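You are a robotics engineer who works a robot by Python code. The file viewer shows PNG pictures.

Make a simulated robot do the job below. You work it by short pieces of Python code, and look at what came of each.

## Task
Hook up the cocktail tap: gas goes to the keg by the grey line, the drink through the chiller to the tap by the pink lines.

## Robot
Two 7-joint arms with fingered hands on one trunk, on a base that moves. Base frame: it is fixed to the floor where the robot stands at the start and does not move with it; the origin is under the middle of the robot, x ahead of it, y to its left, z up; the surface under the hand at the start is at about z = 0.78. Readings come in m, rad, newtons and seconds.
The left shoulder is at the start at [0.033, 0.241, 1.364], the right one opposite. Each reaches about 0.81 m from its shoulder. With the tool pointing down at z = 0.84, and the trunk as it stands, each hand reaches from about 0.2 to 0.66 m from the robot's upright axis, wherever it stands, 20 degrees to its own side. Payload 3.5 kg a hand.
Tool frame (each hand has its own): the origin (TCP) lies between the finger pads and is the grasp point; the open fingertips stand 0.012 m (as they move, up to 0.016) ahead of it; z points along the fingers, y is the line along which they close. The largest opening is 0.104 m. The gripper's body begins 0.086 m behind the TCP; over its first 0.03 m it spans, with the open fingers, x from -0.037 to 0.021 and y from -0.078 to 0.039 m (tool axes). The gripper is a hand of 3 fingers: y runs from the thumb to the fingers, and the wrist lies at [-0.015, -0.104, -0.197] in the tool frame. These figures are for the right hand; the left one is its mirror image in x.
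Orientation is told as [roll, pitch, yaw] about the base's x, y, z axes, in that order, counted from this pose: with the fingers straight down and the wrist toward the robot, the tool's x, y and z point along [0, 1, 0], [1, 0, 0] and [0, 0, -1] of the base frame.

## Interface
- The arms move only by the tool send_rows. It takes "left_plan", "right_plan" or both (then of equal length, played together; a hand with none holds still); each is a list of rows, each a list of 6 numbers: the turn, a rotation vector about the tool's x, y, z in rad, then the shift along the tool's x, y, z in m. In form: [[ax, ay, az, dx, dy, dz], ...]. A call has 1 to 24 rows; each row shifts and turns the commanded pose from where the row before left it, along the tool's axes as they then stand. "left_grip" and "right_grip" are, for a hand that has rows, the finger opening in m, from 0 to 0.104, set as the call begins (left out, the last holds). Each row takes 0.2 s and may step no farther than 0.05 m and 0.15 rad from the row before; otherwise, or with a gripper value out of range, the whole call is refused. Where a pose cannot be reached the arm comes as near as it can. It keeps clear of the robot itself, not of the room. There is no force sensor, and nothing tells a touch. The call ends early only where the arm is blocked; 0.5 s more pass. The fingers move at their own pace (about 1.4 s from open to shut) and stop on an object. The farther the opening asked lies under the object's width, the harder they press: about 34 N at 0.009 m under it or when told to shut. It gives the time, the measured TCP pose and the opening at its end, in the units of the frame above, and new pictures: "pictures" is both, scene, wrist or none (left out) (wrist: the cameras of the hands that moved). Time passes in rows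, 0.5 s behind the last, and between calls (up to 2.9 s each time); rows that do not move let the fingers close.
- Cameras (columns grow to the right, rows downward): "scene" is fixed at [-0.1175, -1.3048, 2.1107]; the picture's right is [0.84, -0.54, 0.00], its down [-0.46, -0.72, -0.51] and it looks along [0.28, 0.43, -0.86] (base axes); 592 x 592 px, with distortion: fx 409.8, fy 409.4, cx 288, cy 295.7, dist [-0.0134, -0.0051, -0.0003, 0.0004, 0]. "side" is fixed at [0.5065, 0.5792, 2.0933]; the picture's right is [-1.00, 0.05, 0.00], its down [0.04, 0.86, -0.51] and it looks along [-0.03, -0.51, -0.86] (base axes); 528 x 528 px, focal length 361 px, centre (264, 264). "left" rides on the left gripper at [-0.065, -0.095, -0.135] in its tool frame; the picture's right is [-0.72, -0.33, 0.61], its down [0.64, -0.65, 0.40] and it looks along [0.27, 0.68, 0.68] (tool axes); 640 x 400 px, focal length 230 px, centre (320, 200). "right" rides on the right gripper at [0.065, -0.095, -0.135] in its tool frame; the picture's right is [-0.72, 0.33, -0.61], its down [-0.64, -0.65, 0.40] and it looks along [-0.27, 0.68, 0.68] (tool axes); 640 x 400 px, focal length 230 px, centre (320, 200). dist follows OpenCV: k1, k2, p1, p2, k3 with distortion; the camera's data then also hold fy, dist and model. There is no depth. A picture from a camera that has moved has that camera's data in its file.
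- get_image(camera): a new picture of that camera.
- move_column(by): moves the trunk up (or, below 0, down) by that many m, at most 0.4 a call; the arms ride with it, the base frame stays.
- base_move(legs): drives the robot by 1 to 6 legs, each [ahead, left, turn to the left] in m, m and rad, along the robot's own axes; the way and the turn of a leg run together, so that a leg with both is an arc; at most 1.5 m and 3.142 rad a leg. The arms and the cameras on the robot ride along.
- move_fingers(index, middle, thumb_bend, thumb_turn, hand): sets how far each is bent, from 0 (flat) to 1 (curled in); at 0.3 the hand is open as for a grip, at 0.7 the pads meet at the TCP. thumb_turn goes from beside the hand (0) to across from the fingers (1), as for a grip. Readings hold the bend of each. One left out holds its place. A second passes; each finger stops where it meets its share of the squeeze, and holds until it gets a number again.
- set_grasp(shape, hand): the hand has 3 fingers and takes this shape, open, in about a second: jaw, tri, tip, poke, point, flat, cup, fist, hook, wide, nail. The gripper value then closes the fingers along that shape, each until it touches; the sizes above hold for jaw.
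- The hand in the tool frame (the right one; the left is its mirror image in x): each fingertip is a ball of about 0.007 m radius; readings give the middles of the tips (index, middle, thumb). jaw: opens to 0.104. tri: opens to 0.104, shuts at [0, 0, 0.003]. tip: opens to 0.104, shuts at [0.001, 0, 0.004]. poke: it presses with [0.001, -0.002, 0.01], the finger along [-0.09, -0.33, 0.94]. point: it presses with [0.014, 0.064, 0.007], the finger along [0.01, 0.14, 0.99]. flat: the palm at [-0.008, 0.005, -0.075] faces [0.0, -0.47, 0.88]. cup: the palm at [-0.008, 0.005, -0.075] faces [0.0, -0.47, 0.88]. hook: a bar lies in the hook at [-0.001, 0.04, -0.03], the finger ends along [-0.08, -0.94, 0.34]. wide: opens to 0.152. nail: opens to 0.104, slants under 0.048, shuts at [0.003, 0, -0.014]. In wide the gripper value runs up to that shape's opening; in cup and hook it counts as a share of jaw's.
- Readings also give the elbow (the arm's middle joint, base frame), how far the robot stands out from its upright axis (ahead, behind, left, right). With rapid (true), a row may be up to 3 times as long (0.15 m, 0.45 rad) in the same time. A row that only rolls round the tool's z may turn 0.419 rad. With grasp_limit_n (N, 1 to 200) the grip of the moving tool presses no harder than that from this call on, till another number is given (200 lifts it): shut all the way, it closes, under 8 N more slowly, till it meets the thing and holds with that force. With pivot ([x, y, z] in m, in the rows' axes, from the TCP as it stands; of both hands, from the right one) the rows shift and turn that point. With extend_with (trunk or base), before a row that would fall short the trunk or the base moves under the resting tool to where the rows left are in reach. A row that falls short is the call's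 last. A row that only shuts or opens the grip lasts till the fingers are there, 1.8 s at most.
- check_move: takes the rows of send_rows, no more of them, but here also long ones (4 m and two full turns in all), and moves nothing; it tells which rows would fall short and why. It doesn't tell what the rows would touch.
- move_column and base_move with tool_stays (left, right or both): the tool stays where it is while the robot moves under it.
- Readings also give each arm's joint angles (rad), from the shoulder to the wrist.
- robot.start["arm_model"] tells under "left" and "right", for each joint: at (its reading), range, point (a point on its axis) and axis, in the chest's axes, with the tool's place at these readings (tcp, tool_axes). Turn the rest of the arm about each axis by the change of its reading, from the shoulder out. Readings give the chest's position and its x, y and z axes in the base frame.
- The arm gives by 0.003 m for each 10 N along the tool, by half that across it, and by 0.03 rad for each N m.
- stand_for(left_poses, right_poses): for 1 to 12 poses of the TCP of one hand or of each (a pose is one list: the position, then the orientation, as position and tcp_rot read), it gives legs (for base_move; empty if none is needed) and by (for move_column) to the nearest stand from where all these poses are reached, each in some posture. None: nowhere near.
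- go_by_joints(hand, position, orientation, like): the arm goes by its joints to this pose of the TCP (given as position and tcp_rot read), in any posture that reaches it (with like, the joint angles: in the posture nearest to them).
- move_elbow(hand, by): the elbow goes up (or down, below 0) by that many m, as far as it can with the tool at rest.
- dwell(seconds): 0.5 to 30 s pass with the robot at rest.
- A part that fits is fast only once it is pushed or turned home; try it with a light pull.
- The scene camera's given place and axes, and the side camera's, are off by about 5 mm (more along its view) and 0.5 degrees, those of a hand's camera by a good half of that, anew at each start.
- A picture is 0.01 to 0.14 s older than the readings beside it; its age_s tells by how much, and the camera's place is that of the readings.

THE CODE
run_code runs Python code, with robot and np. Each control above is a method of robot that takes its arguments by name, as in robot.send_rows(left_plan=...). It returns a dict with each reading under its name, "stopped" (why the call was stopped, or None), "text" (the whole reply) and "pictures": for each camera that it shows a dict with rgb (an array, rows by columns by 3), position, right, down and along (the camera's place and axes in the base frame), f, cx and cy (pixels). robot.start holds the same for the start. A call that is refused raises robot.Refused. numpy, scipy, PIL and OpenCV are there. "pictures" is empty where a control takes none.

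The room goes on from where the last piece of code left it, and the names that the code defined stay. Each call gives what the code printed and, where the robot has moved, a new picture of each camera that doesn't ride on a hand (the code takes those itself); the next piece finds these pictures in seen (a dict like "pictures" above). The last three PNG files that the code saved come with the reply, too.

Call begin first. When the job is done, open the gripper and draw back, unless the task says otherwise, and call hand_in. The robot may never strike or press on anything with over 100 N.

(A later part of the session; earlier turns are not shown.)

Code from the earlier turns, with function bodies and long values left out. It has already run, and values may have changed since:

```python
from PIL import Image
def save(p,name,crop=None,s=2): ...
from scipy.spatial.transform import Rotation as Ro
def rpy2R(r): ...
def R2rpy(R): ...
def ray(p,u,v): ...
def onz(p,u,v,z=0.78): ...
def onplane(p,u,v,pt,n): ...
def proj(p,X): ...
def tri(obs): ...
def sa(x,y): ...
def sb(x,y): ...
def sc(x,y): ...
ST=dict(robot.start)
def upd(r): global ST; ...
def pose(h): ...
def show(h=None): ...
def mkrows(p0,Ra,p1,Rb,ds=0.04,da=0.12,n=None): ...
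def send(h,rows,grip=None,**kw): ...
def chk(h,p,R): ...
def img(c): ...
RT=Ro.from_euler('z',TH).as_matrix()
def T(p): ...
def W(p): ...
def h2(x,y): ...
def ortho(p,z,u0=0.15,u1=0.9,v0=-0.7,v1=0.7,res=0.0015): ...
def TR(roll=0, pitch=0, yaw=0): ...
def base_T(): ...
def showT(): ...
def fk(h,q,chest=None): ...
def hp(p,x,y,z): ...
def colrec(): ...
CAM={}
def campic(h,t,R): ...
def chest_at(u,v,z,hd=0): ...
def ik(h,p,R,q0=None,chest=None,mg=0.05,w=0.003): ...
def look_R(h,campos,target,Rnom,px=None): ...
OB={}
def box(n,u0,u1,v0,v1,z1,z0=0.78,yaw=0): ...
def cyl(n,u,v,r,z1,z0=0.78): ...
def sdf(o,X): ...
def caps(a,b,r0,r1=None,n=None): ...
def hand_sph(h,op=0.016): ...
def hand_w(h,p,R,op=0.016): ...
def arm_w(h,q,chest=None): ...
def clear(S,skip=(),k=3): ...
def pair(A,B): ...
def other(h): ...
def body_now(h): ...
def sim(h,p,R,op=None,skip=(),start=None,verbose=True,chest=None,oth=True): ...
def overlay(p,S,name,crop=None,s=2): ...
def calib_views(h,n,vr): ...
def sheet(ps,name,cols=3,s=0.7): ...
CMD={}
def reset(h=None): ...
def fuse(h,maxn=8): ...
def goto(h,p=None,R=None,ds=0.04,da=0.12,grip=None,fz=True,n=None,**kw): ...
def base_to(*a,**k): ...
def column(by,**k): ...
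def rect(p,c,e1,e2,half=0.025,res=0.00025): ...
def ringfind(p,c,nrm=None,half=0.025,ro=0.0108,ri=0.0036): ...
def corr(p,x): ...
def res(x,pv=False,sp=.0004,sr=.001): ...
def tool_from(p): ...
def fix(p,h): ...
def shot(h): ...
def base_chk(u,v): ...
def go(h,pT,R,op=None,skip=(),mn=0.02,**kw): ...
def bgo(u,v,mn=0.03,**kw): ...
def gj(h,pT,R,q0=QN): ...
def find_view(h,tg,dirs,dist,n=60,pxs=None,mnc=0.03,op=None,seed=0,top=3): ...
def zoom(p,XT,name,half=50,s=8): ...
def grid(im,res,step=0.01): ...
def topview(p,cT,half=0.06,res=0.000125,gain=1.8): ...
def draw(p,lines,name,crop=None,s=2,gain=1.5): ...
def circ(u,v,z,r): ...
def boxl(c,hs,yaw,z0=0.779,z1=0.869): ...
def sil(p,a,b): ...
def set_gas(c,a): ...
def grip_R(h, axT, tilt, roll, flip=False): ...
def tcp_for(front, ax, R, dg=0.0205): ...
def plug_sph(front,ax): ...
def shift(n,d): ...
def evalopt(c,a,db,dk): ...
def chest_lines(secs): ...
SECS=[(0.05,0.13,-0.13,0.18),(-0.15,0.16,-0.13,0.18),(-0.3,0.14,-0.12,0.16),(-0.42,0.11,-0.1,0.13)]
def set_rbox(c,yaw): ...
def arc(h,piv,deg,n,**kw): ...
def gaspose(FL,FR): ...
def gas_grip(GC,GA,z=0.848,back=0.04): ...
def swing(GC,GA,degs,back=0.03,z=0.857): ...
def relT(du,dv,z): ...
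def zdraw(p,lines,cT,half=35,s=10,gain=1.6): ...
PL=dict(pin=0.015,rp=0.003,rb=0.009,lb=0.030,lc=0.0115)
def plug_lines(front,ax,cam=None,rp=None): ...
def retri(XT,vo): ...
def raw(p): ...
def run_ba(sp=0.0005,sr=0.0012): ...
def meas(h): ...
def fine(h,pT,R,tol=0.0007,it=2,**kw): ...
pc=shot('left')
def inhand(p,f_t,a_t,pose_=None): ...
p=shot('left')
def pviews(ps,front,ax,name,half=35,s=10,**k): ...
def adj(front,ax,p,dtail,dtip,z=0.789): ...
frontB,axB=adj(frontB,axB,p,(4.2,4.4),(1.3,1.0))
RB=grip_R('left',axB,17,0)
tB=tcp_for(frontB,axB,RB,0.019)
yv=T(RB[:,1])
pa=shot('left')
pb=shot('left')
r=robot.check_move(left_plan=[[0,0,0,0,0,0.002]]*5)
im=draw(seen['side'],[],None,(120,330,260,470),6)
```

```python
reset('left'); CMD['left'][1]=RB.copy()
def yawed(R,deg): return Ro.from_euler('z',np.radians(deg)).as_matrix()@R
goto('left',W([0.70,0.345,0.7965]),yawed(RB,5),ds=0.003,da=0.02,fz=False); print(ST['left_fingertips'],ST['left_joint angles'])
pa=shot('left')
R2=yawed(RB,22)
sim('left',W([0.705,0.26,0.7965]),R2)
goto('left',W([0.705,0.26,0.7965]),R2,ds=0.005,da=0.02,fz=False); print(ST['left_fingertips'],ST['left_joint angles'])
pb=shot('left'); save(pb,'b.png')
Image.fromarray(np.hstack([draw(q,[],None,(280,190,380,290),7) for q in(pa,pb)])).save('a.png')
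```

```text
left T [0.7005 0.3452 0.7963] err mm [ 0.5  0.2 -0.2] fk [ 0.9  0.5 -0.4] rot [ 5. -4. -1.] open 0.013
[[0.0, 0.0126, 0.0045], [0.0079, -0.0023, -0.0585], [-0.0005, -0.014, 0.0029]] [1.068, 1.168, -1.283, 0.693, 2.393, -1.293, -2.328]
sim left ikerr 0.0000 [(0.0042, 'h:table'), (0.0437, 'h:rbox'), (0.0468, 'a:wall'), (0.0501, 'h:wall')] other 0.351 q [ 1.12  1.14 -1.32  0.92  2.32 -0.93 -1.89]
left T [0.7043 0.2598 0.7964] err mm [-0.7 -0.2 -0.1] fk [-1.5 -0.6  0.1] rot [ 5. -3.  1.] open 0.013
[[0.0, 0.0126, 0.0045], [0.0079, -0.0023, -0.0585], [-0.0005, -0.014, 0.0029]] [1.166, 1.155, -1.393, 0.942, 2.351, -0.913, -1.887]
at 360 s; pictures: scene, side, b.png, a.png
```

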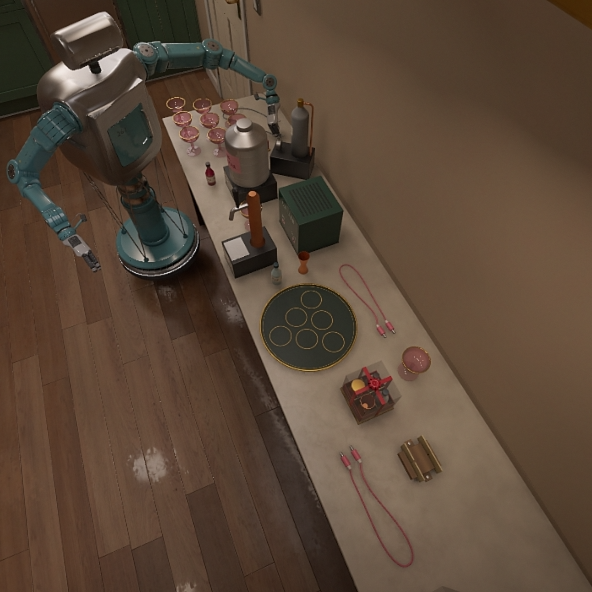

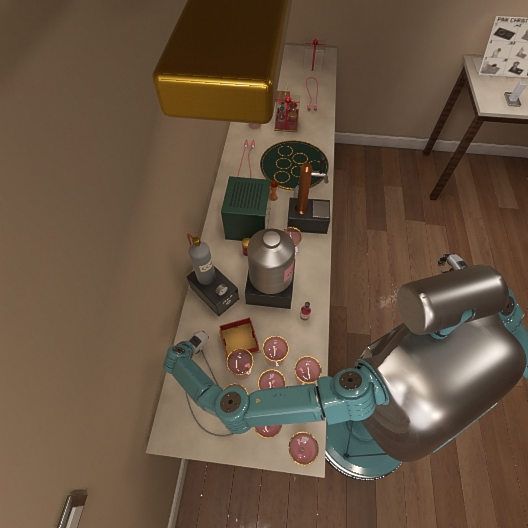

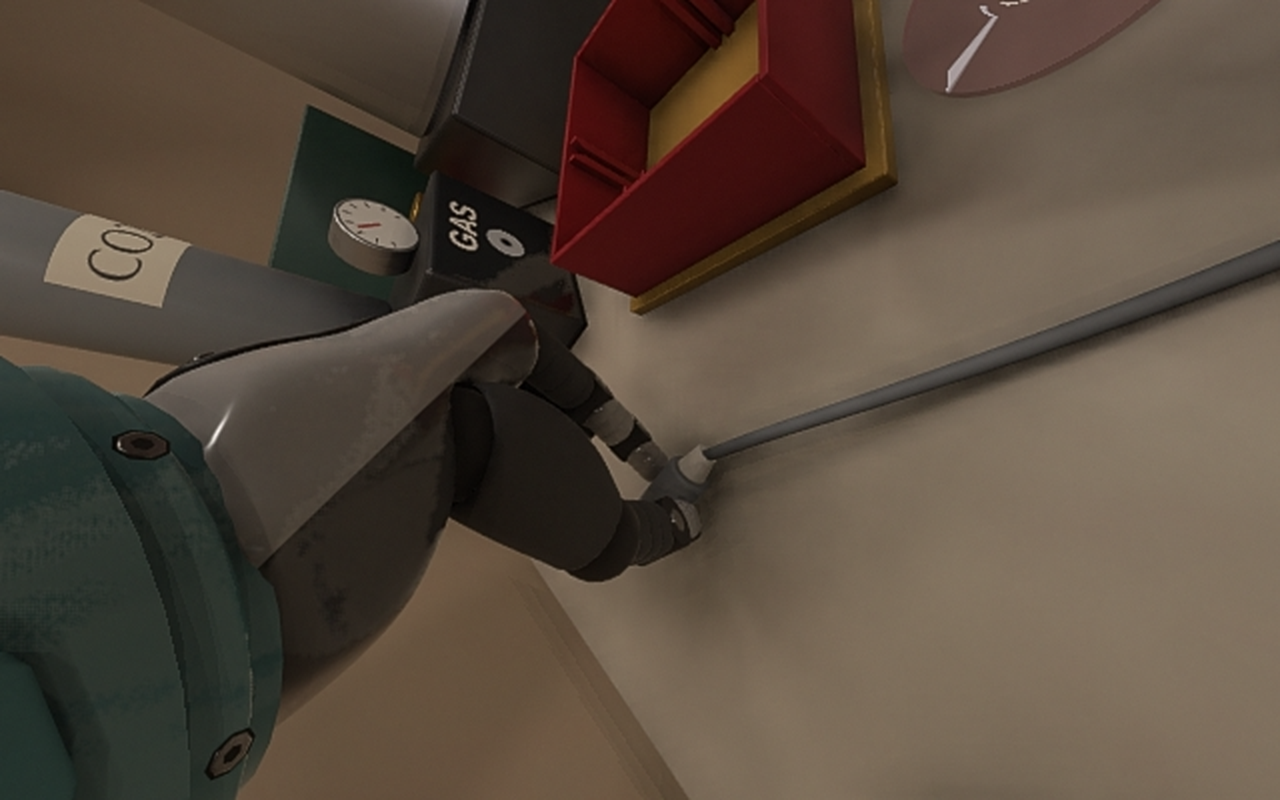

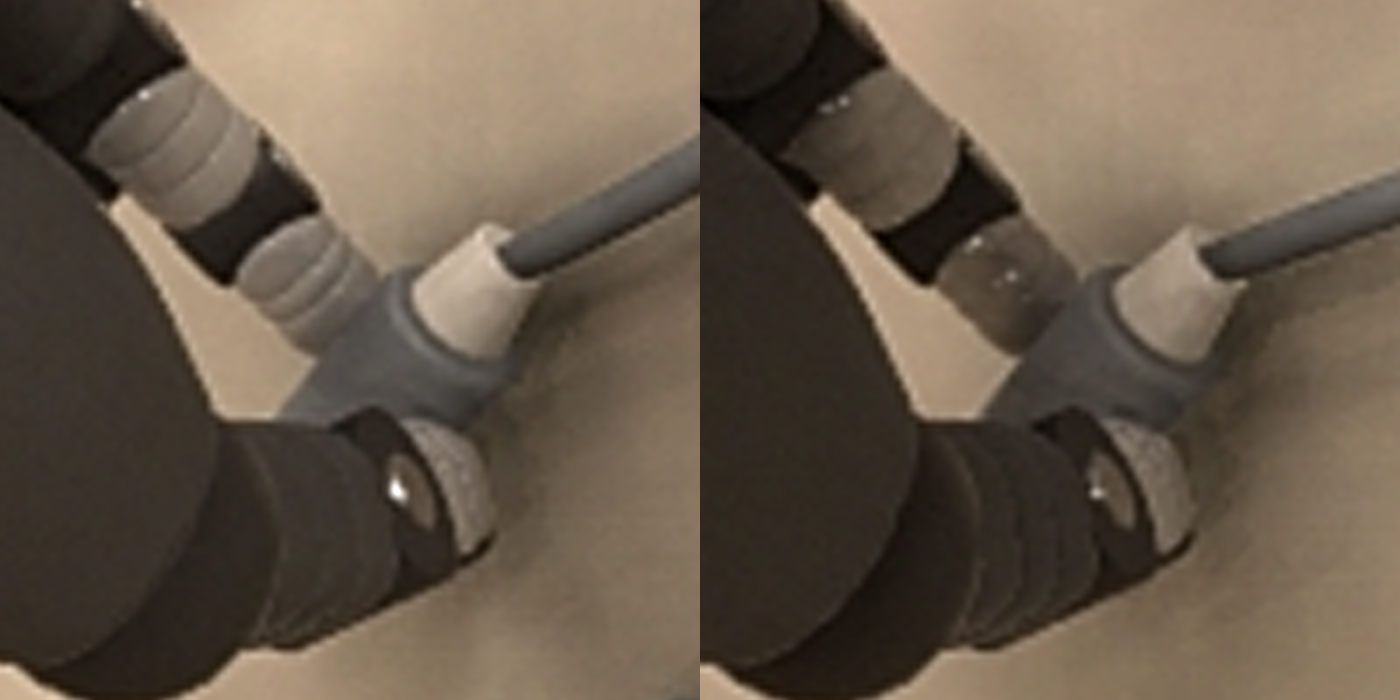

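```python
t,R=pa['tool']
# plug pose in hand (from the table pose before the slide)
fB_t=RB.T@W(frontB-(tB+[-0.0013,0.0004,0.0034])); aB_t=RB.T@W(axB); print(fB_t,aB_t)
send('left',[[0]*6]*5,0.03)
frontB,axB=inhand(pb,fB_t,aB_t); frontB[2]=0.789; axB[2]=0; axB/=np.linalg.norm(axB)
goto('left',CMD['left'][0]+W([0,0,0.06]),ds=0.015); upd(robot.dwell(seconds=0.5))
p=shot('left'); pviews([p],frontB,axB,'a.png')
```

```text
[ 0.0183 -0.0007  0.0126] [0.9563 0.     0.2924]
left T [0.7038 0.2609 0.8562] err mm [-1.2  0.9 -0.3] fk [-1.8 -0.9 -0.4] rot [ 5. -3.  1.] open 0.0285
at 364 s; pictures: scene, side, a.png
```

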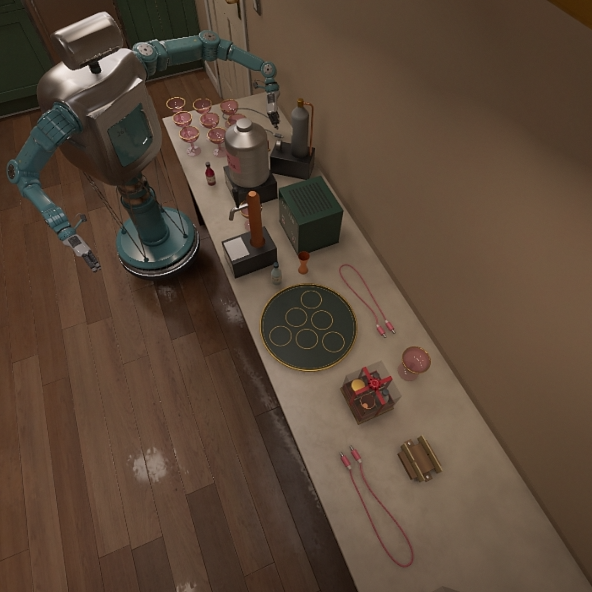

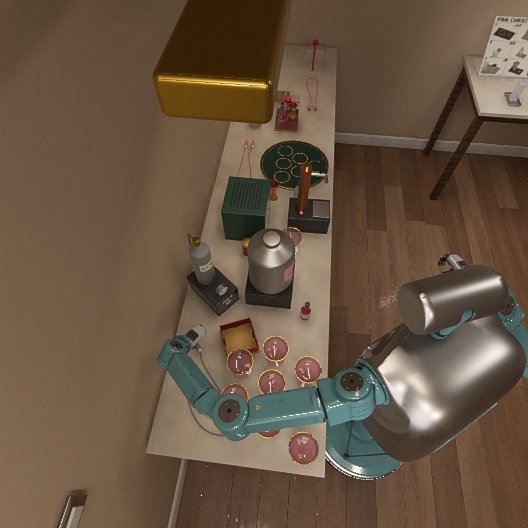

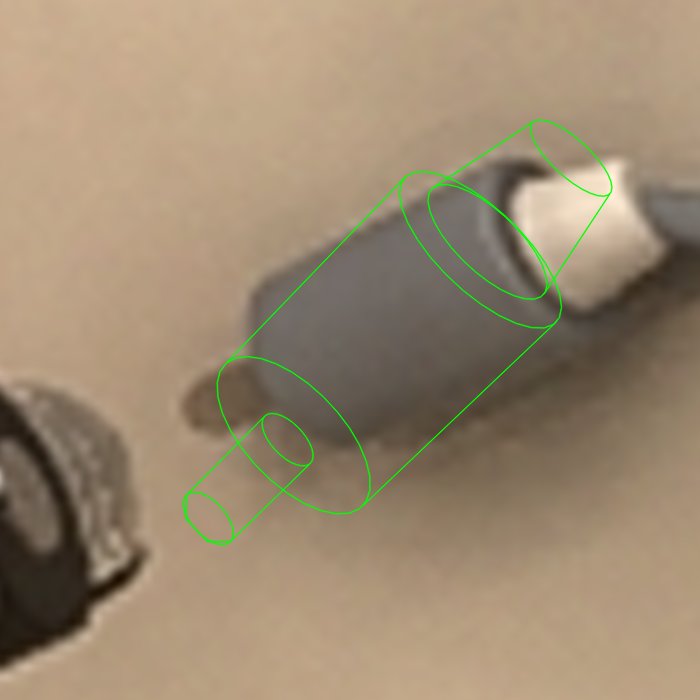

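```python
frontB,axB=adj(frontB,axB,p,(7.3,4.5),(-1.0,-11.7))
base_to(-0.008,0.315,-57,tool_stays='left'); showT()
RB=grip_R('left',axB,17,0); tB=tcp_for(frontB,axB,RB,0.019); print(tB)
s=sim('left',W(tB),RB)
go('left',tB+[0,0,0.05],RB,mn=0.01); upd(robot.dwell(seconds=0.5))
p=shot('left'); pviews([p],frontB,axB,'a.png')
draw(seen['side'],chest_lines(SECS[:3]),'b.png',(280,300,528,528),3.5)
```

```text
len 0.0564 yaw -46.0
base (array([-0.0105,  0.3165]), -0.9939999999999999) None
left T [0.7055 0.2612 0.8556] rpy [  17.2    0.3 -118.2] open 0.0285 q [1.107, 1.532, -1.361, 1.29, 2.419, -0.883, -1.847] elb [0.5018 0.5226 1.1558]
right T [-0.2613 -0.2102  0.7999] rpy [  0.  -20.  -76.8] open 0.0162 q [-0.695, 0.349, 0.679, 2.182, 0.613, -0.572, 0.11] elb [-0.3775  0.2182  0.9754]
base (array([-0.0105,  0.3165]), -0.9939999999999999) chest [0.0203 0.2719 1.1757] t 366.3
[0.7038 0.2622 0.7923]
sim left ikerr 0.0001 [(0.0002, 'h:table'), (0.0282, 'a:wall'), (0.0315, 'h:wall'), (0.0401, 'h:rbox')] other 0.351 q [ 1.03  1.29 -1.36  0.88  2.5  -1.17 -2.29]
sim left ikerr 0.0000 [(0.0282, 'a:wall'), (0.0315, 'h:wall'), (0.0502, 'h:table'), (0.0514, 'h:rbox')] other 0.351 q [ 1.12  1.39 -1.34  1.02  2.43 -1.2  -2.17]
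left T [0.7029 0.2624 0.8425] err mm [-0.9  0.2  0.2] fk [-1.1 -0.3  0.4] rot [-0.  4. -2.] open 0.0285
at 368 s; pictures: scene, side, a.png, b.png
```

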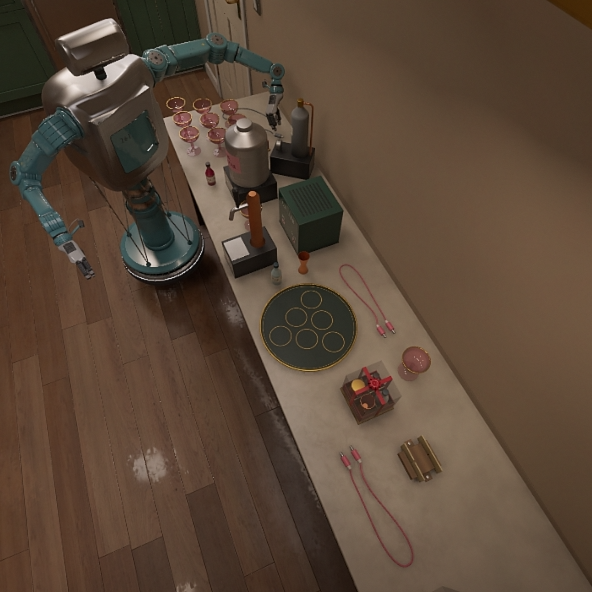

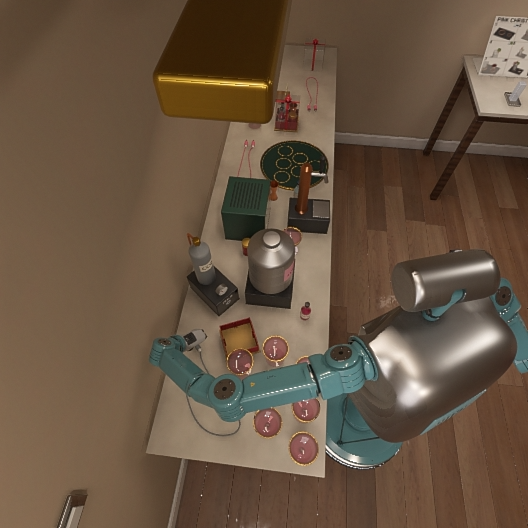

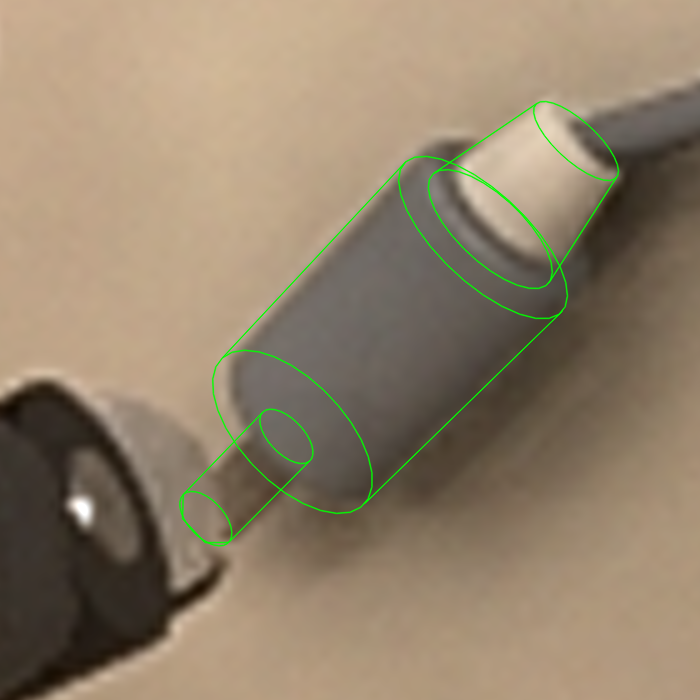

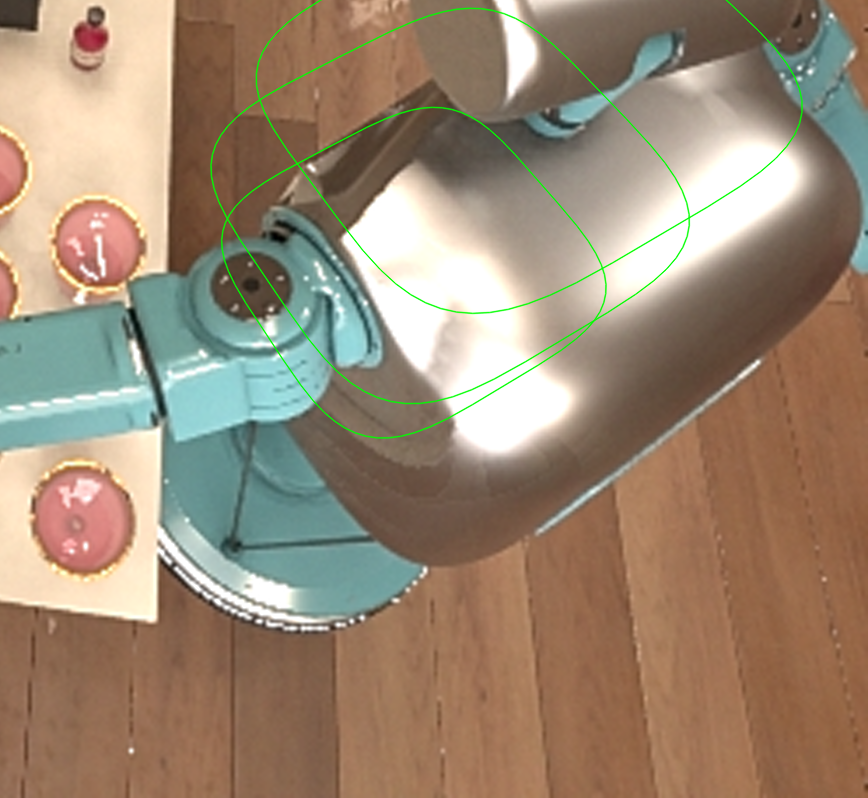

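```python
PL.update(lb=0.0315,lc=0.0102)
frontB=frontB-0.0004*axB; tB=tcp_for(frontB,axB,RB,0.019)
goto('left',W(tB+[0,0,0.008]),RB,ds=0.01)
goto('left',W(tB+[0,0,-0.0022]),RB,ds=0.0025,fz=False)
pa=shot('left'); print(T(pa['tool'][0])-tB,ST['left_fingertips'])
r=send('left',[[0]*6]*3,0.0,grasp_limit_n=7); r=send('left',[[0]*6]*6); print(r['left_opening'],r['left_fingertips'],T(r['left_position'])-tB)
r=send('left',[[0]*6]*3,0.0,grasp_limit_n=14); print(r['left_opening'],r['left_fingertips'],T(r['left_position'])-tB)
pb=shot('left'); t,R=tool_from(pb); fB_t=R.T@(W(frontB)-t); aB_t=R.T@W(axB); print(fB_t,aB_t)
goto('left',CMD['left'][0]+W([0,0,0.022]),ds=0.004); upd(robot.dwell(seconds=2)); print(ST['left_opening'],ST['left_fingertips'])
pc=shot('left')
Image.fromarray(np.hstack([draw(q,plug_lines(*inhand(q,fB_t,aB_t),cam=q),None,(290,200,370,280),8) for q in(pb,pc)])).save('a.png')
```

```text
left T [0.7023 0.2627 0.8007] err mm [-1.3  0.2  0.4] fk [-1.8 -1.1  0.3] rot [ 1.  6. -1.] open 0.0285
left T [0.7032 0.2635 0.7923] err mm [-0.3  1.   2.2] fk [-0.2 -0.2  3.1] rot [-5. -4.  3.] open 0.0291
[-0.0001  0.0003 -0.0001] [[-0.0001, 0.0223, 0.0039], [0.009, -0.0042, -0.0466], [-0.0006, -0.0231, 0.0029]]
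0.0113 [[0.0001, 0.0135, 0.0054], [0.0074, -0.0029, -0.0593], [-0.0001, -0.0139, 0.0035]] [-0.0001  0.0013  0.0012]
0.0098 [[-0.0022, 0.0137, 0.0052], [0.0077, -0.0023, -0.059], [-0.0007, -0.0131, 0.0032]] [ 0.0005 -0.0003  0.0018]
[ 0.0167 -0.0005  0.0093] [0.9537 0.0021 0.3009]
left T [0.704  0.2645 0.8134] err mm [0.5 2.  1.3] fk [ 2.   0.1 -0.9] rot [-2. -4.  0.] open 0.0105
0.0105 [[0.0, 0.0132, 0.0051], [0.0077, -0.0023, -0.059], [-0.0009, -0.0132, 0.0029]]
at 378 s; pictures: scene, side, a.png
```

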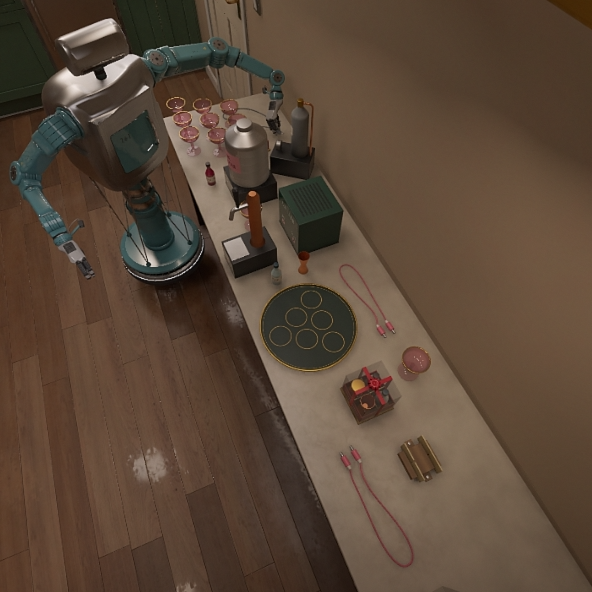

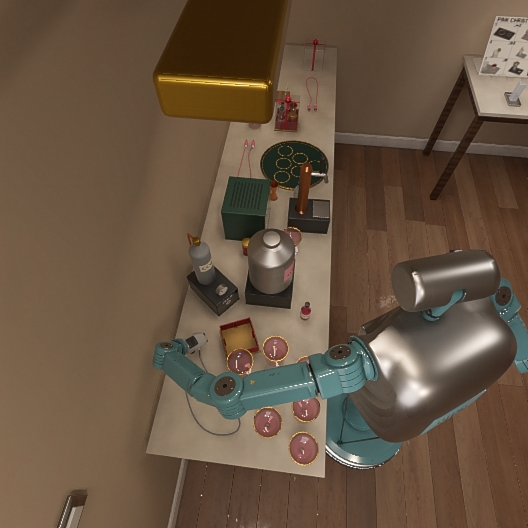

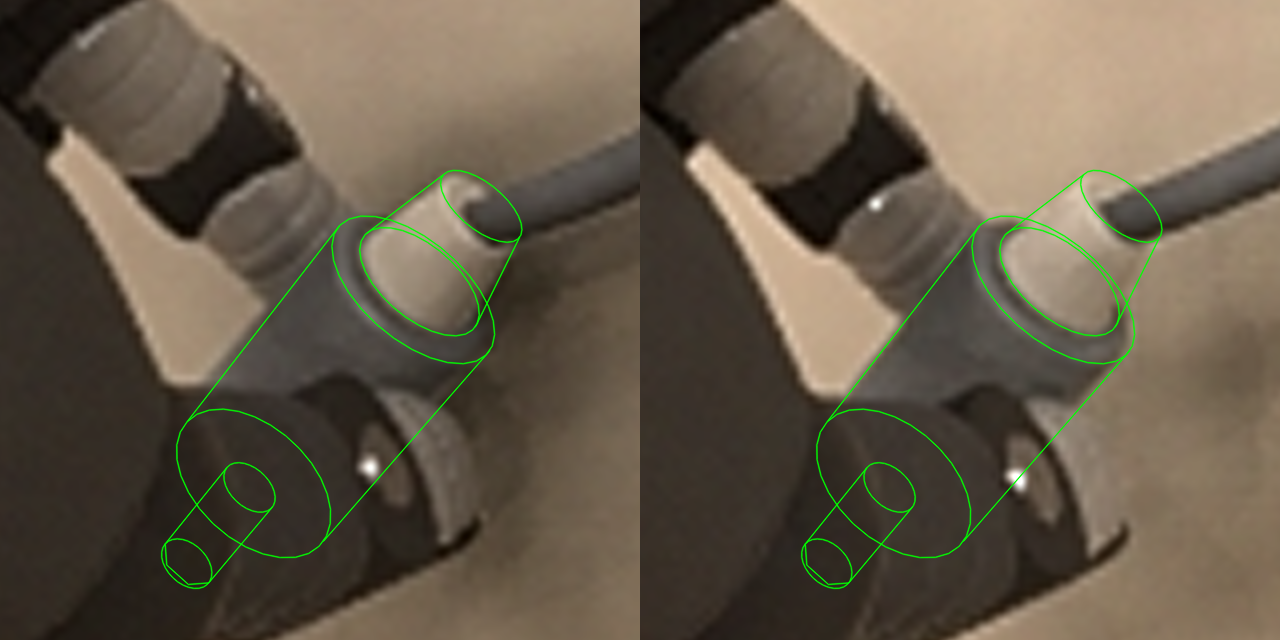

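```python
goto('left',W([0.705,0.26,0.95]),RB,ds=0.012)
p=shot('left'); save(p,'a.png'); showT()
save(img('scene'),'b.png',(190,70,320,170),8)
```

```text
left T [0.7039 0.2581 0.9483] err mm [-1.1 -1.9 -1.7] fk [-0.4 -3.1 -2.3] rot [-2. -4.  2.] open 0.0105
left T [0.7039 0.2581 0.9483] rpy [  17.2    0.1 -135.8] open 0.0105 q [1.236, 1.487, -1.134, 1.161, 2.251, -1.375, -1.913] elb [0.509  0.508  1.1571]
right T [-0.2613 -0.2102  0.7999] rpy [  0.  -20.  -76.8] open 0.0162 q [-0.693, 0.349, 0.679, 2.182, 0.613, -0.572, 0.11] elb [-0.3775  0.2182  0.9754]
base (array([-0.0105,  0.3165]), -0.9939999999999999) chest [0.0216 0.2719 1.1745] t 380.9
at 381 s; pictures: scene, side, a.png, b.png
```

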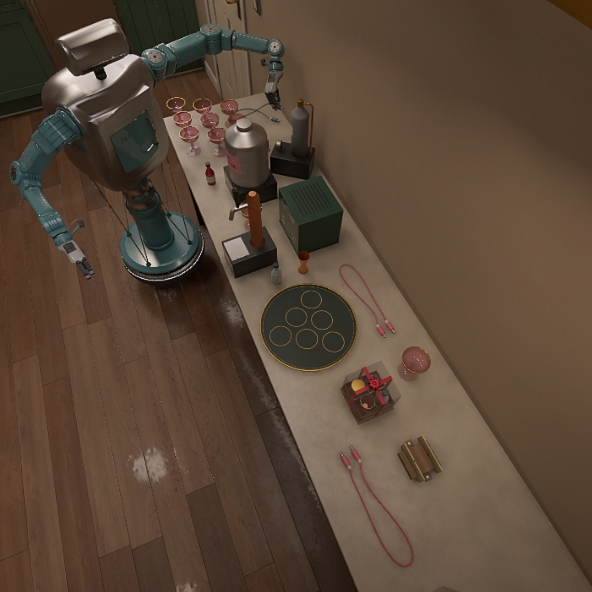

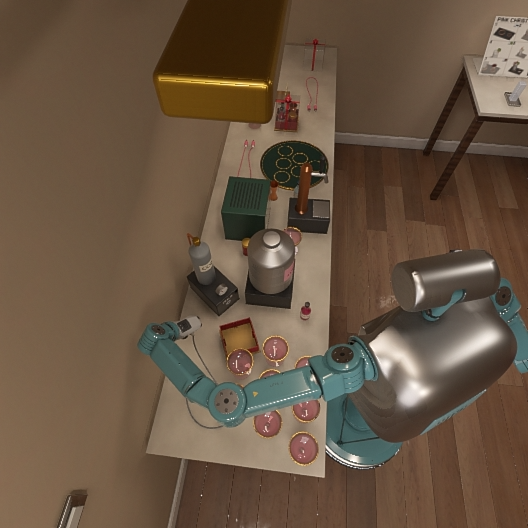

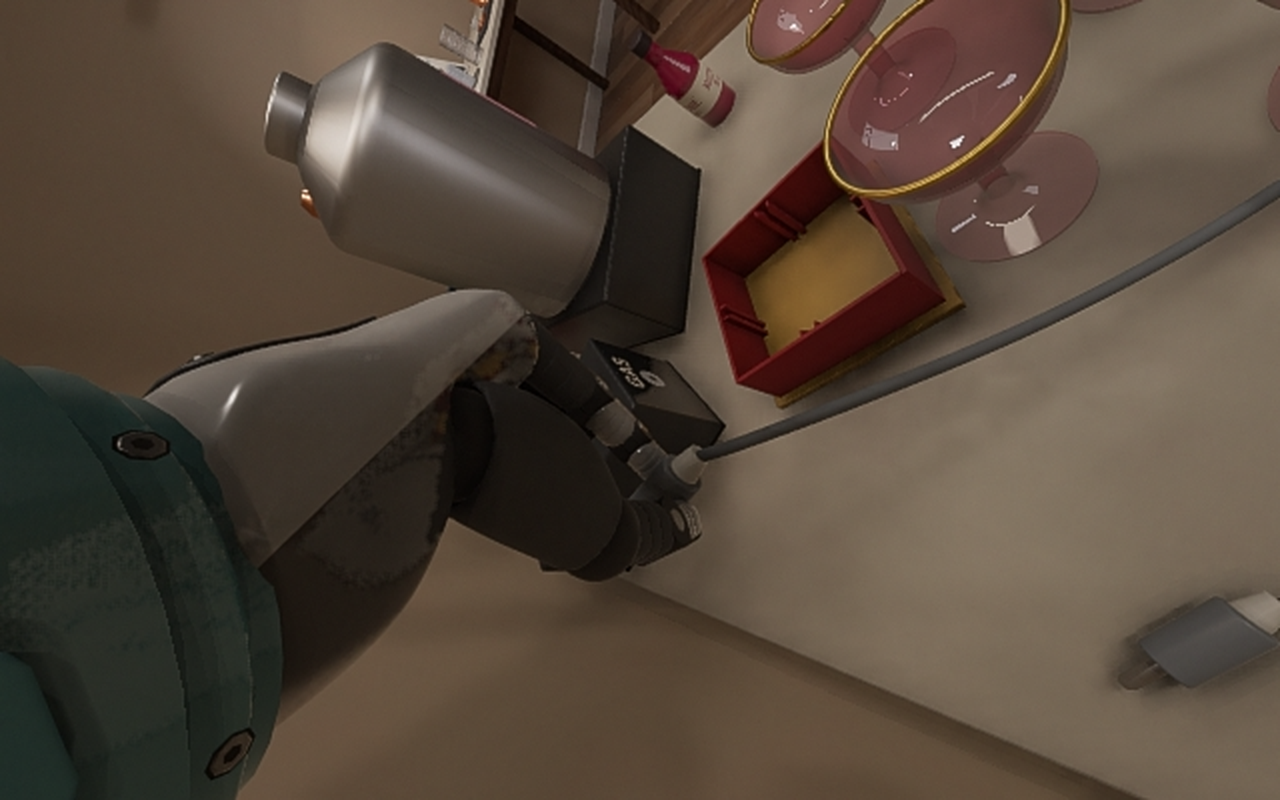

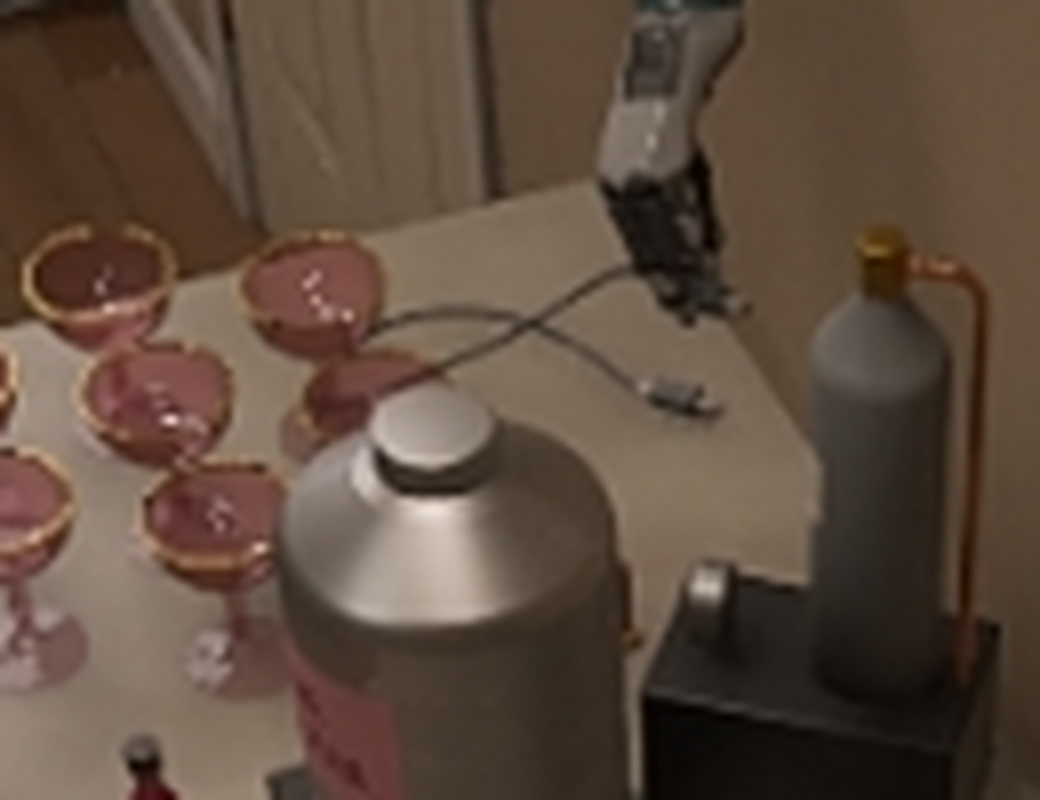

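```python
go('left',[0.67,0.2,1.0],grip_R('left',[0.64,-0.77,0],17,0),ds=0.015,da=0.05)
hd=np.degrees(base_T()[1])
gj('right',relT(0.52,-0.3,1.22),TR(0,-45,hd+10))
base_to(-0.015,0.17,-57,tool_stays='left')
(u,v),h0=base_T()
# check the swing of the right arm as the base turns
S=body_now('right'); c=W([u,v,0]); w=[]
for a in np.linspace(0,37,10):
    S2=S.copy(); S2[:,:3]=(S[:,:3]-c)@Ro.from_euler('z',np.radians(a)).as_matrix().T+c; w+=clear(S2)
print(sorted(w)[0]); showT()
```

```text
sim left ikerr 0.0000 [(0.0417, 'a:wall'), (0.045, 'h:wall'), (0.1203, 'h:gauge'), (0.1242, 'h:gas')] other 0.351 q [ 1.37  1.42 -1.07  1.3   2.14 -1.45 -1.69]
left T [0.6712 0.2023 0.9997] err mm [ 1.2  2.3 -0.3] fk [ 1.1  0.3 -1.5] rot [ 3. -3.  5.] open 0.0105
gj right [ 0.91  0.71  0.14  2.31  0.79 -1.51  0.34] 0.0000
joint path (0.2323, 'spout')
None
base (array([-0.0138,  0.1752]), -0.991) None
(0.0076, 'spout')
left T [0.6731 0.2037 0.9995] rpy [  17.     0.1 -139.9] open 0.0105 q [1.374, 1.74, -1.232, 1.292, 2.328, -1.545, -1.998] elb [0.4722 0.4241 1.1894]
right T [ 0.0213 -0.428   1.2192] rpy [  0.4 -44.9 -47.2] open 0.0162 q [0.187, 1.798, 0.311, 2.311, 0.756, -0.66, 1.236] elb [-0.4018 -0.2011  1.2484]
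base (array([-0.0138,  0.1752]), -0.991) chest [0.018  0.1273 1.1757] t 390.1
at 390 s; pictures: scene, side
```

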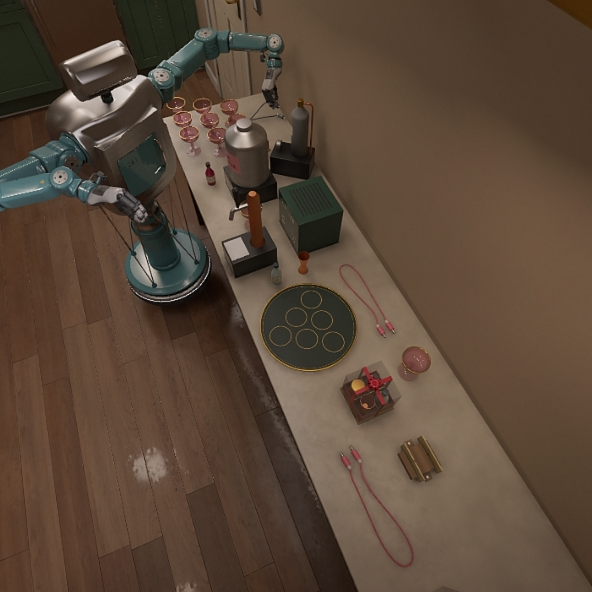

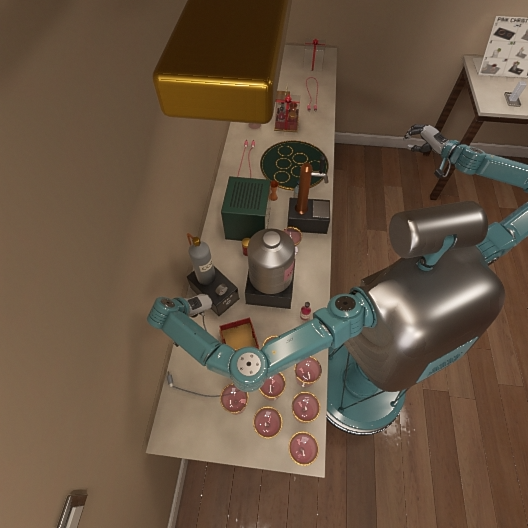

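```python
def turn_chk(hd,hands=('right',)):
    (u,v),h0=base_T(); S=np.vstack([body_now(h) for h in hands]); c=W([u,v,0]); w=[]
    for a in np.linspace(0,np.radians(hd)-h0,12):
        S2=S.copy(); S2[:,:3]=(S[:,:3]-c)@Ro.from_euler('z',a).as_matrix().T+c; w+=clear(S2)
    print('turn',sorted(w)[0]); return sorted(w)[0][0]
go('right',relT(0.5,-0.08,1.3),TR(0,-45,hd+40))
assert turn_chk(-22)>0.04
go('left',[0.64,0.19,1.02],grip_R('left',[0.64,-0.77,0],17,0),ds=0.015,da=0.05)
base_to(-0.0138,0.175,-22,tool_stays='left'); showT()
def held(h,f_t,a_t):
    t,R=pose(h); return T(t+R@f_t),T(R@a_t)
fr,ax=held('left',fB_t,aB_t)
vs=find_view('right',fr,([-0.8,-0.35,0.45],0.2),(0.17,0.28),mnc=0.04)
```

```text
sim right ikerr 0.0000 [(0.1342, 'h:spout'), (0.2311, 'h:tower'), (0.2577, 'a:spout'), (0.3539, 'h:keg')] other 0.351 q [-0.16  2.34  0.79  2.14  0.86 -0.25  1.53]
right T [ 0.1951 -0.2862  1.3009] err mm [1.9 0.7 0.9] fk [ 1.4 -1.3  0.8] rot [-2.  5. -5.] open 0.0162
turn (0.1331, 'spout')
sim left ikerr 0.0000 [(0.0682, 'a:wall'), (0.0716, 'h:wall'), (0.1234, 'h:gauge'), (0.1261, 'h:gas')] other 0.351 q [ 1.39  1.81 -1.2   1.48  2.34 -1.5  -1.88]
left T [0.6394 0.1903 1.0211] err mm [-0.6  0.3  1.1] fk [-0.5  0.1  2.3] rot [-5. -0.  0.] open 0.0105
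base (array([-0.0123,  0.1733]), -0.375) None
left T [0.6382 0.1933 1.0203] rpy [  17.1    0.1 -139.9] open 0.0094 q [1.627, 0.616, -1.127, 0.853, 1.958, -1.707, -1.845] elb [0.446  0.418  1.1579]
right T [ 0.4223 -0.086   1.3008] rpy [ -0.2 -44.9  18. ] open 0.0162 q [-0.154, 2.353, 0.787, 2.126, 0.866, -0.248, 1.534] elb [-0.0226 -0.299   1.3826]
base (array([-0.0123,  0.1733]), -0.375) chest [0.039  0.1523 1.1743] t 399.5
at 400 s; pictures: scene, side
```

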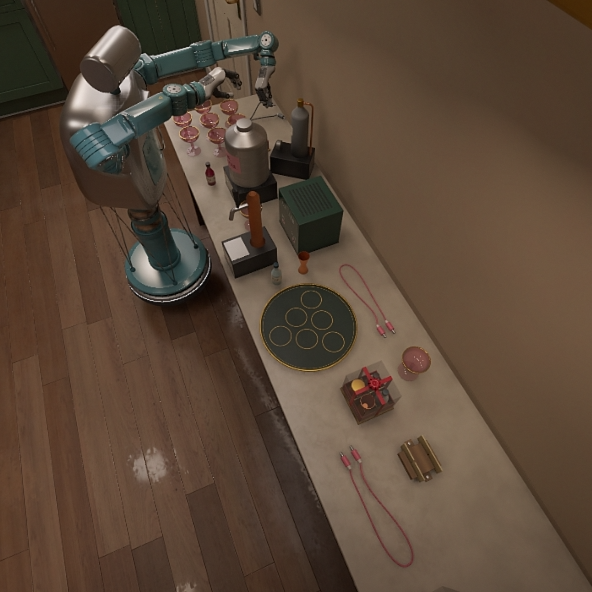

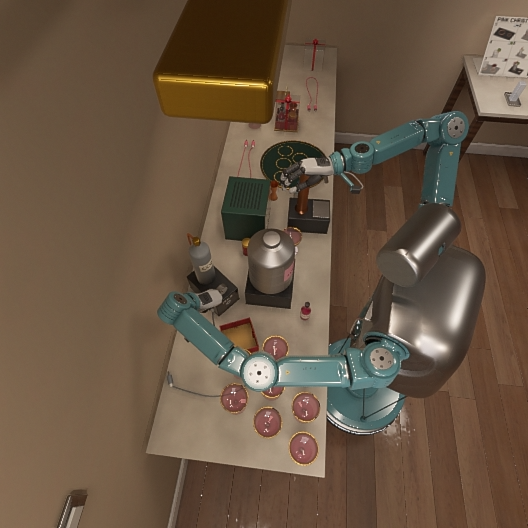

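```python
def los(cp,tg,S,stop=0.012):
    d=tg-cp; L=np.linalg.norm(d); d=d/L; pts=cp+np.linspace(0.03,L-stop,40)[:,None]*d
    m=min(sdf(o,pts@RT).min() for n,o in OB.items() if n!='wall')
    if S is not None: m=min(m,(np.linalg.norm(pts[:,None]-S[None,:,:3],axis=2)-S[None,:,3]).min())
    return m
def find_view(h,tg,dirs,dist,n=3000,mnc=0.03,op=None,seed=0,top=3,losm=0.003,extra=None,wrot=0.3,pxr=(60,220),mo=0.03):
    rs=np.random.RandomState(seed); sg=1 if h=='left' else -1; out=[]; op=ST[h+'_opening'] if op is None else op
    O=body_now(other(h)); Rc=pose(h)[1]; sh=fk(h,ST[h+'_joint angles'])[2][1]; wl=np.array([0.015*sg,-0.104,-0.197]); cnt=[0]*5
    if extra is not None: O=np.vstack([O,extra])
    for i in range(n):
        d=np.array(dirs[0])+rs.randn(3)*dirs[1]; d/=np.linalg.norm(d); ds=rs.uniform(*dist)
        cp=W(np.array(tg)+d*ds); px=(320+sg*rs.uniform(*pxr),rs.uniform(80,320))
        Rn=TR(rs.uniform(-90,90),rs.uniform(-80,10),-sg*rs.uniform(-60,110))
        p,R=look_R(h,cp,W(tg),Rn,px); w=p+R@wl
        if not 0.26<np.linalg.norm(w-sh)<0.565: continue
        cnt[0]+=1; H=hand_w(h,p,R,op)
        if clear(H)[0][0]<mnc or pair(H,O)<mo: continue
        cnt[1]+=1
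        if los(cp,W(tg),O)<losm: continue
        cnt[2]+=1
        out.append((ds*8+wrot*np.linalg.norm(Ro.from_matrix(Rc.T@R).as_rotvec()),p,R,ds,px))
    out.sort(key=lambda x:x[0]); res_=[]
    for sc,p,R,ds,px in out[:60]:
        q,e=ik(h,p,R,mg=0.05)
        if e>0.001: continue
        cnt[3]+=1
        E,c,po,q=sim(h,p,R,op=op,verbose=False)
        if E<0.002 and c>mnc*0.8 and po>0.02:
            res_.append((T(p),R)); print('view',T(p),np.degrees(R2rpy(RT.T@R)).round(0),'cam',T(p+R@CAM[h][0]),'d %.3f'%ds,np.round(px),'clr',c,round(po,3),q.round(2))
            if len(res_)>=top: break
    print(cnt); return res_
r=upd(robot.move_elbow(hand='right',by=-0.2)); print(r['stopped']); showT()
vs=find_view('right',fr+0.008*ax,([-0.8,-0.35,0.35],0.3),(0.17,0.32),mnc=0.035)
```

```text
None
left T [0.6379 0.1938 1.02  ] rpy [  17.1    0.1 -139.9] open 0.0094 q [1.623, 0.616, -1.129, 0.85, 1.958, -1.705, -1.848] elb [0.4449 0.4168 1.1598]
right T [ 0.4221 -0.0856  1.3007] rpy [ -0.4 -44.8  18. ] open 0.0162 q [-1.166, 2.227, 2.012, 2.128, 1.143, -0.876, 0.827] elb [ 0.0687 -0.3583  1.2362]
base (array([-0.0123,  0.1733]), -0.375) chest [0.0386 0.1543 1.1769] t 401.8
[2443, 287, 27, 0, 0]
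at 402 s; pictures: scene, side
```

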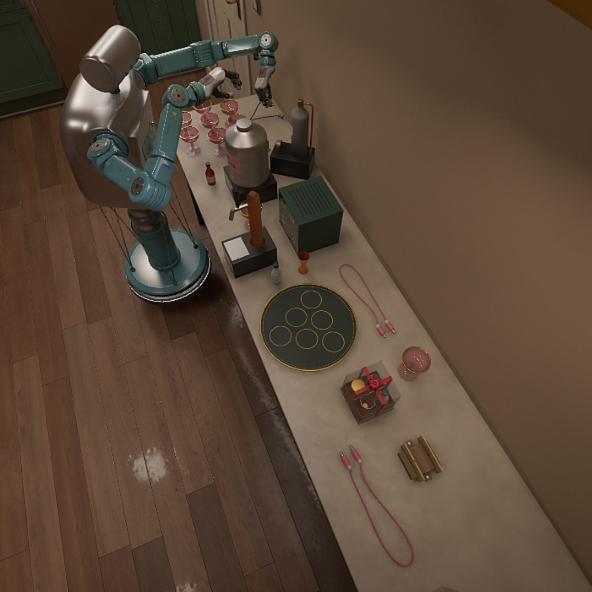

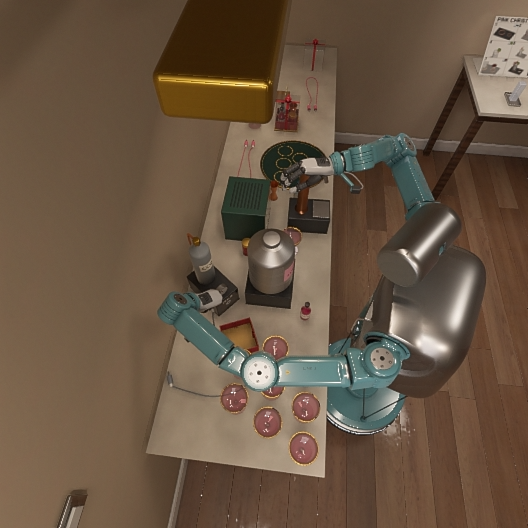

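```python
def hand_sph(h,op=0.016):
    e=(op-0.016)/2; k=e/0.044; s=[]; tipm=ST[h+'_shape'] in('tip','nail')
    for xt,xm in(((0.0,0.011),) if tipm else ((0.0063,0.011),(-0.011,-0.015))):
        tip=[xt,0.0155+e,0.0035]; dip=[(xt*3+xm)/4,0.028+e*0.75,-0.009-0.006*k]; pip=[(xt+xm)/2,0.038+e*0.5,-0.032-0.004*k]; mcp=[xm,0.028,-0.078]
        s+= [caps(tip,dip,0.0075,0.009),caps(dip,pip,0.009,0.0105),caps(pip,mcp,0.0105,0.0115)]
    if tipm: s+=[caps([-0.015,0.028,-0.078],[-0.012,0.025,-0.032],0.0115,0.0105),caps([-0.012,0.025,-0.032],[-0.008,-0.004,-0.042],0.0105,0.008)]
    tip=[0,-0.016-e,0.0034]; ip=[0,-0.033-e*0.6,-0.017-0.005*k]; mp=[0,-0.041-e*0.25,-0.05]; cm=[0,-0.04,-0.1]
    s+=[caps(tip,ip,0.008,0.012),caps(ip,mp,0.012,0.013),caps(mp,cm,0.016,0.022)]
    s+=[caps([0.003,0.018,-0.09],[-0.003,-0.06,-0.15],0.018,0.028),caps([-0.018,0.018,-0.09],[-0.02,-0.06,-0.15],0.018,0.028)]
    s+=[caps([-0.015,-0.072,-0.158],[-0.015,-0.104,-0.197],0.04,0.045)]
    s+=[caps([0.068,-0.1,-0.14],[0.02,-0.11,-0.18],0.025,0.02)]
    s=np.vstack(s)
    if h=='left': s[:,0]*=-1
    return s
for pT,R in[([0.42,-0.05,1.3],TR(0,-45,25)),([0.45,0.0,1.28],TR(0,-40,35))]:
    q,e=ik('right',W(pT),R,np.array([1.2,0.6,-0.5,1.9,0.6,-1.0,0.3]),mg=0.15); print(q.round(2),e)
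    qa=np.array(ST['right_joint angles']); O=body_now('left')
    for t in np.linspace(0,1,6):
        qq=qa+t*(q-qa); a,B,pts,_=fk('right',qq); S=np.vstack([hand_w('right',a,B),arm_w('right',qq)]); print('  ',T(a),T(pts[3]),clear(S,k=1),round(pair(S,O),3))
```

```text
[ 1.48  0.49 -0.46  2.11  1.06 -1.32  0.49] 3.364476150112073e-05
   [ 0.4226 -0.0847  1.3007] [ 0.0673 -0.3558  1.2368] [(0.1304, 'spout')] 0.351
   [ 0.3705 -0.2741  1.3239] [-0.055  -0.367   1.2566] [(0.1352, 'spout')] 0.351
   [ 0.2848 -0.4058  1.296 ] [-0.1267 -0.3641  1.1824] [(0.0736, 'spout')] 0.351
   [ 0.2964 -0.4117  1.2305] [-0.0897 -0.3599  1.0838] [(0.0099, 'spout')] 0.351
   [ 0.3897 -0.2779  1.2383] [ 0.0382 -0.3458  1.054 ] [(0.0673, 'spout')] 0.351
   [ 0.42 -0.05  1.3 ] [ 0.1716 -0.2975  1.1334] [(0.0599, 'spout')] 0.33
[ 1.5   0.34 -0.54  1.93  1.15 -1.28  0.32] 3.7556513770952794e-05
   [ 0.4226 -0.0847  1.3007] [ 0.0673 -0.3558  1.2368] [(0.1304, 'spout')] 0.351
   [ 0.3674 -0.2975  1.3225] [-0.0617 -0.368   1.2506] [(0.1207, 'spout')] 0.351
   [ 0.2768 -0.4385  1.2764] [-0.1305 -0.3628  1.1645] [(0.0644, 'spout')] 0.351
   [ 0.3095 -0.4306  1.1924] [-0.0778 -0.3532  1.0595] [(0.0095, 'spout')] 0.351
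   [ 0.427  -0.2627  1.2082] [ 0.0671 -0.3286  1.0379] [(0.0343, 'spout')] 0.351
   [0.45 0.   1.28] [ 0.2033 -0.2633  1.1328] [(0.0625, 'spout')] 0.27
at 402 s; pictures: none, as the robot has not moved
```

```python
go('left',[0.62,0.19,1.06],grip_R('left',[0.72,-0.69,0],17,0),ds=0.015,da=0.05)
column(0.13,tool_stays='left'); showT()
gj('right',[0.47,-0.02,1.42],TR(0,-60,30),np.array([1.3,0.5,-0.5,1.8,0.6,-0.8,0.3])); showT()
fr,ax=held('left',fB_t,aB_t)
vs=find_view('right',fr+0.008*ax,([-0.8,-0.35,0.35],0.3),(0.17,0.32),mnc=0.035,n=5000)
```

```text
sim left ikerr 0.0000 [(0.1016, 'a:wall'), (0.105, 'h:wall'), (0.1387, 'h:gas'), (0.1405, 'h:keg')] other 0.321 q [ 1.65  0.71 -1.1   1.08  1.98 -1.64 -1.6 ]
left T [0.62   0.1907 1.0606] err mm [0.  0.7 0.6] fk [-0.   1.3  2.9] rot [0. 2. 3.] open 0.0095
chest [0.0092 0.1663 1.303 ] None
left T [0.6202 0.1907 1.0603] rpy [  16.8   -0.1 -133.6] open 0.0095 q [1.395, 0.59, -1.182, 0.824, 1.946, -1.501, -1.876] elb [0.4116 0.4194 1.2512]
right T [ 0.4233 -0.0852  1.429 ] rpy [ -0.2 -44.9  17.9] open 0.0162 q [-0.485, 2.311, 1.004, 2.012, 1.087, -0.316, 1.183] elb [-0.0161 -0.3058  1.4825]
base (array([-0.0123,  0.1733]), -0.375) chest [0.0092 0.1663 1.303 ] t 405.7
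gj right [ 1.24  0.43 -0.57  1.94  0.94 -0.81  0.32] 0.0000
joint path (0.0981, 'spout')
Traceback (most recent call last):
  File "code71", line 4, in <module>
    gj('right',[0.47,-0.02,1.42],TR(0,-60,30),np.array([1.3,0.5,-0.5,1.8,0.6,-0.8,0.3])); showT()
    ~~^^^^^^^^^^^^^^^^^^^^^^^^^^^^^^^^^^^^^^^^^^^^^^^^^^^^^^^^^^^^^^^^^^^^^^^^^^^^^^^^^^
  File "code20", line 11, in gj
    r=upd(robot.go_by_joints(hand=h,position=W(pT).tolist(),orientation=R2rpy(R).tolist(),like=q.tolist())); reset(h); print(r['stopped'])
          ~~~~~~~~~~~~~~~~~~^^^^^^^^^^^^^^^^^^^^^^^^^^^^^^^^^^^^^^^^^^^^^^^^^^^^^^^^^^^^^^^^^^^^^^^^^^^^^^
Refused: it found no way there; nothing moved
at 406 s; pictures: scene, side
```

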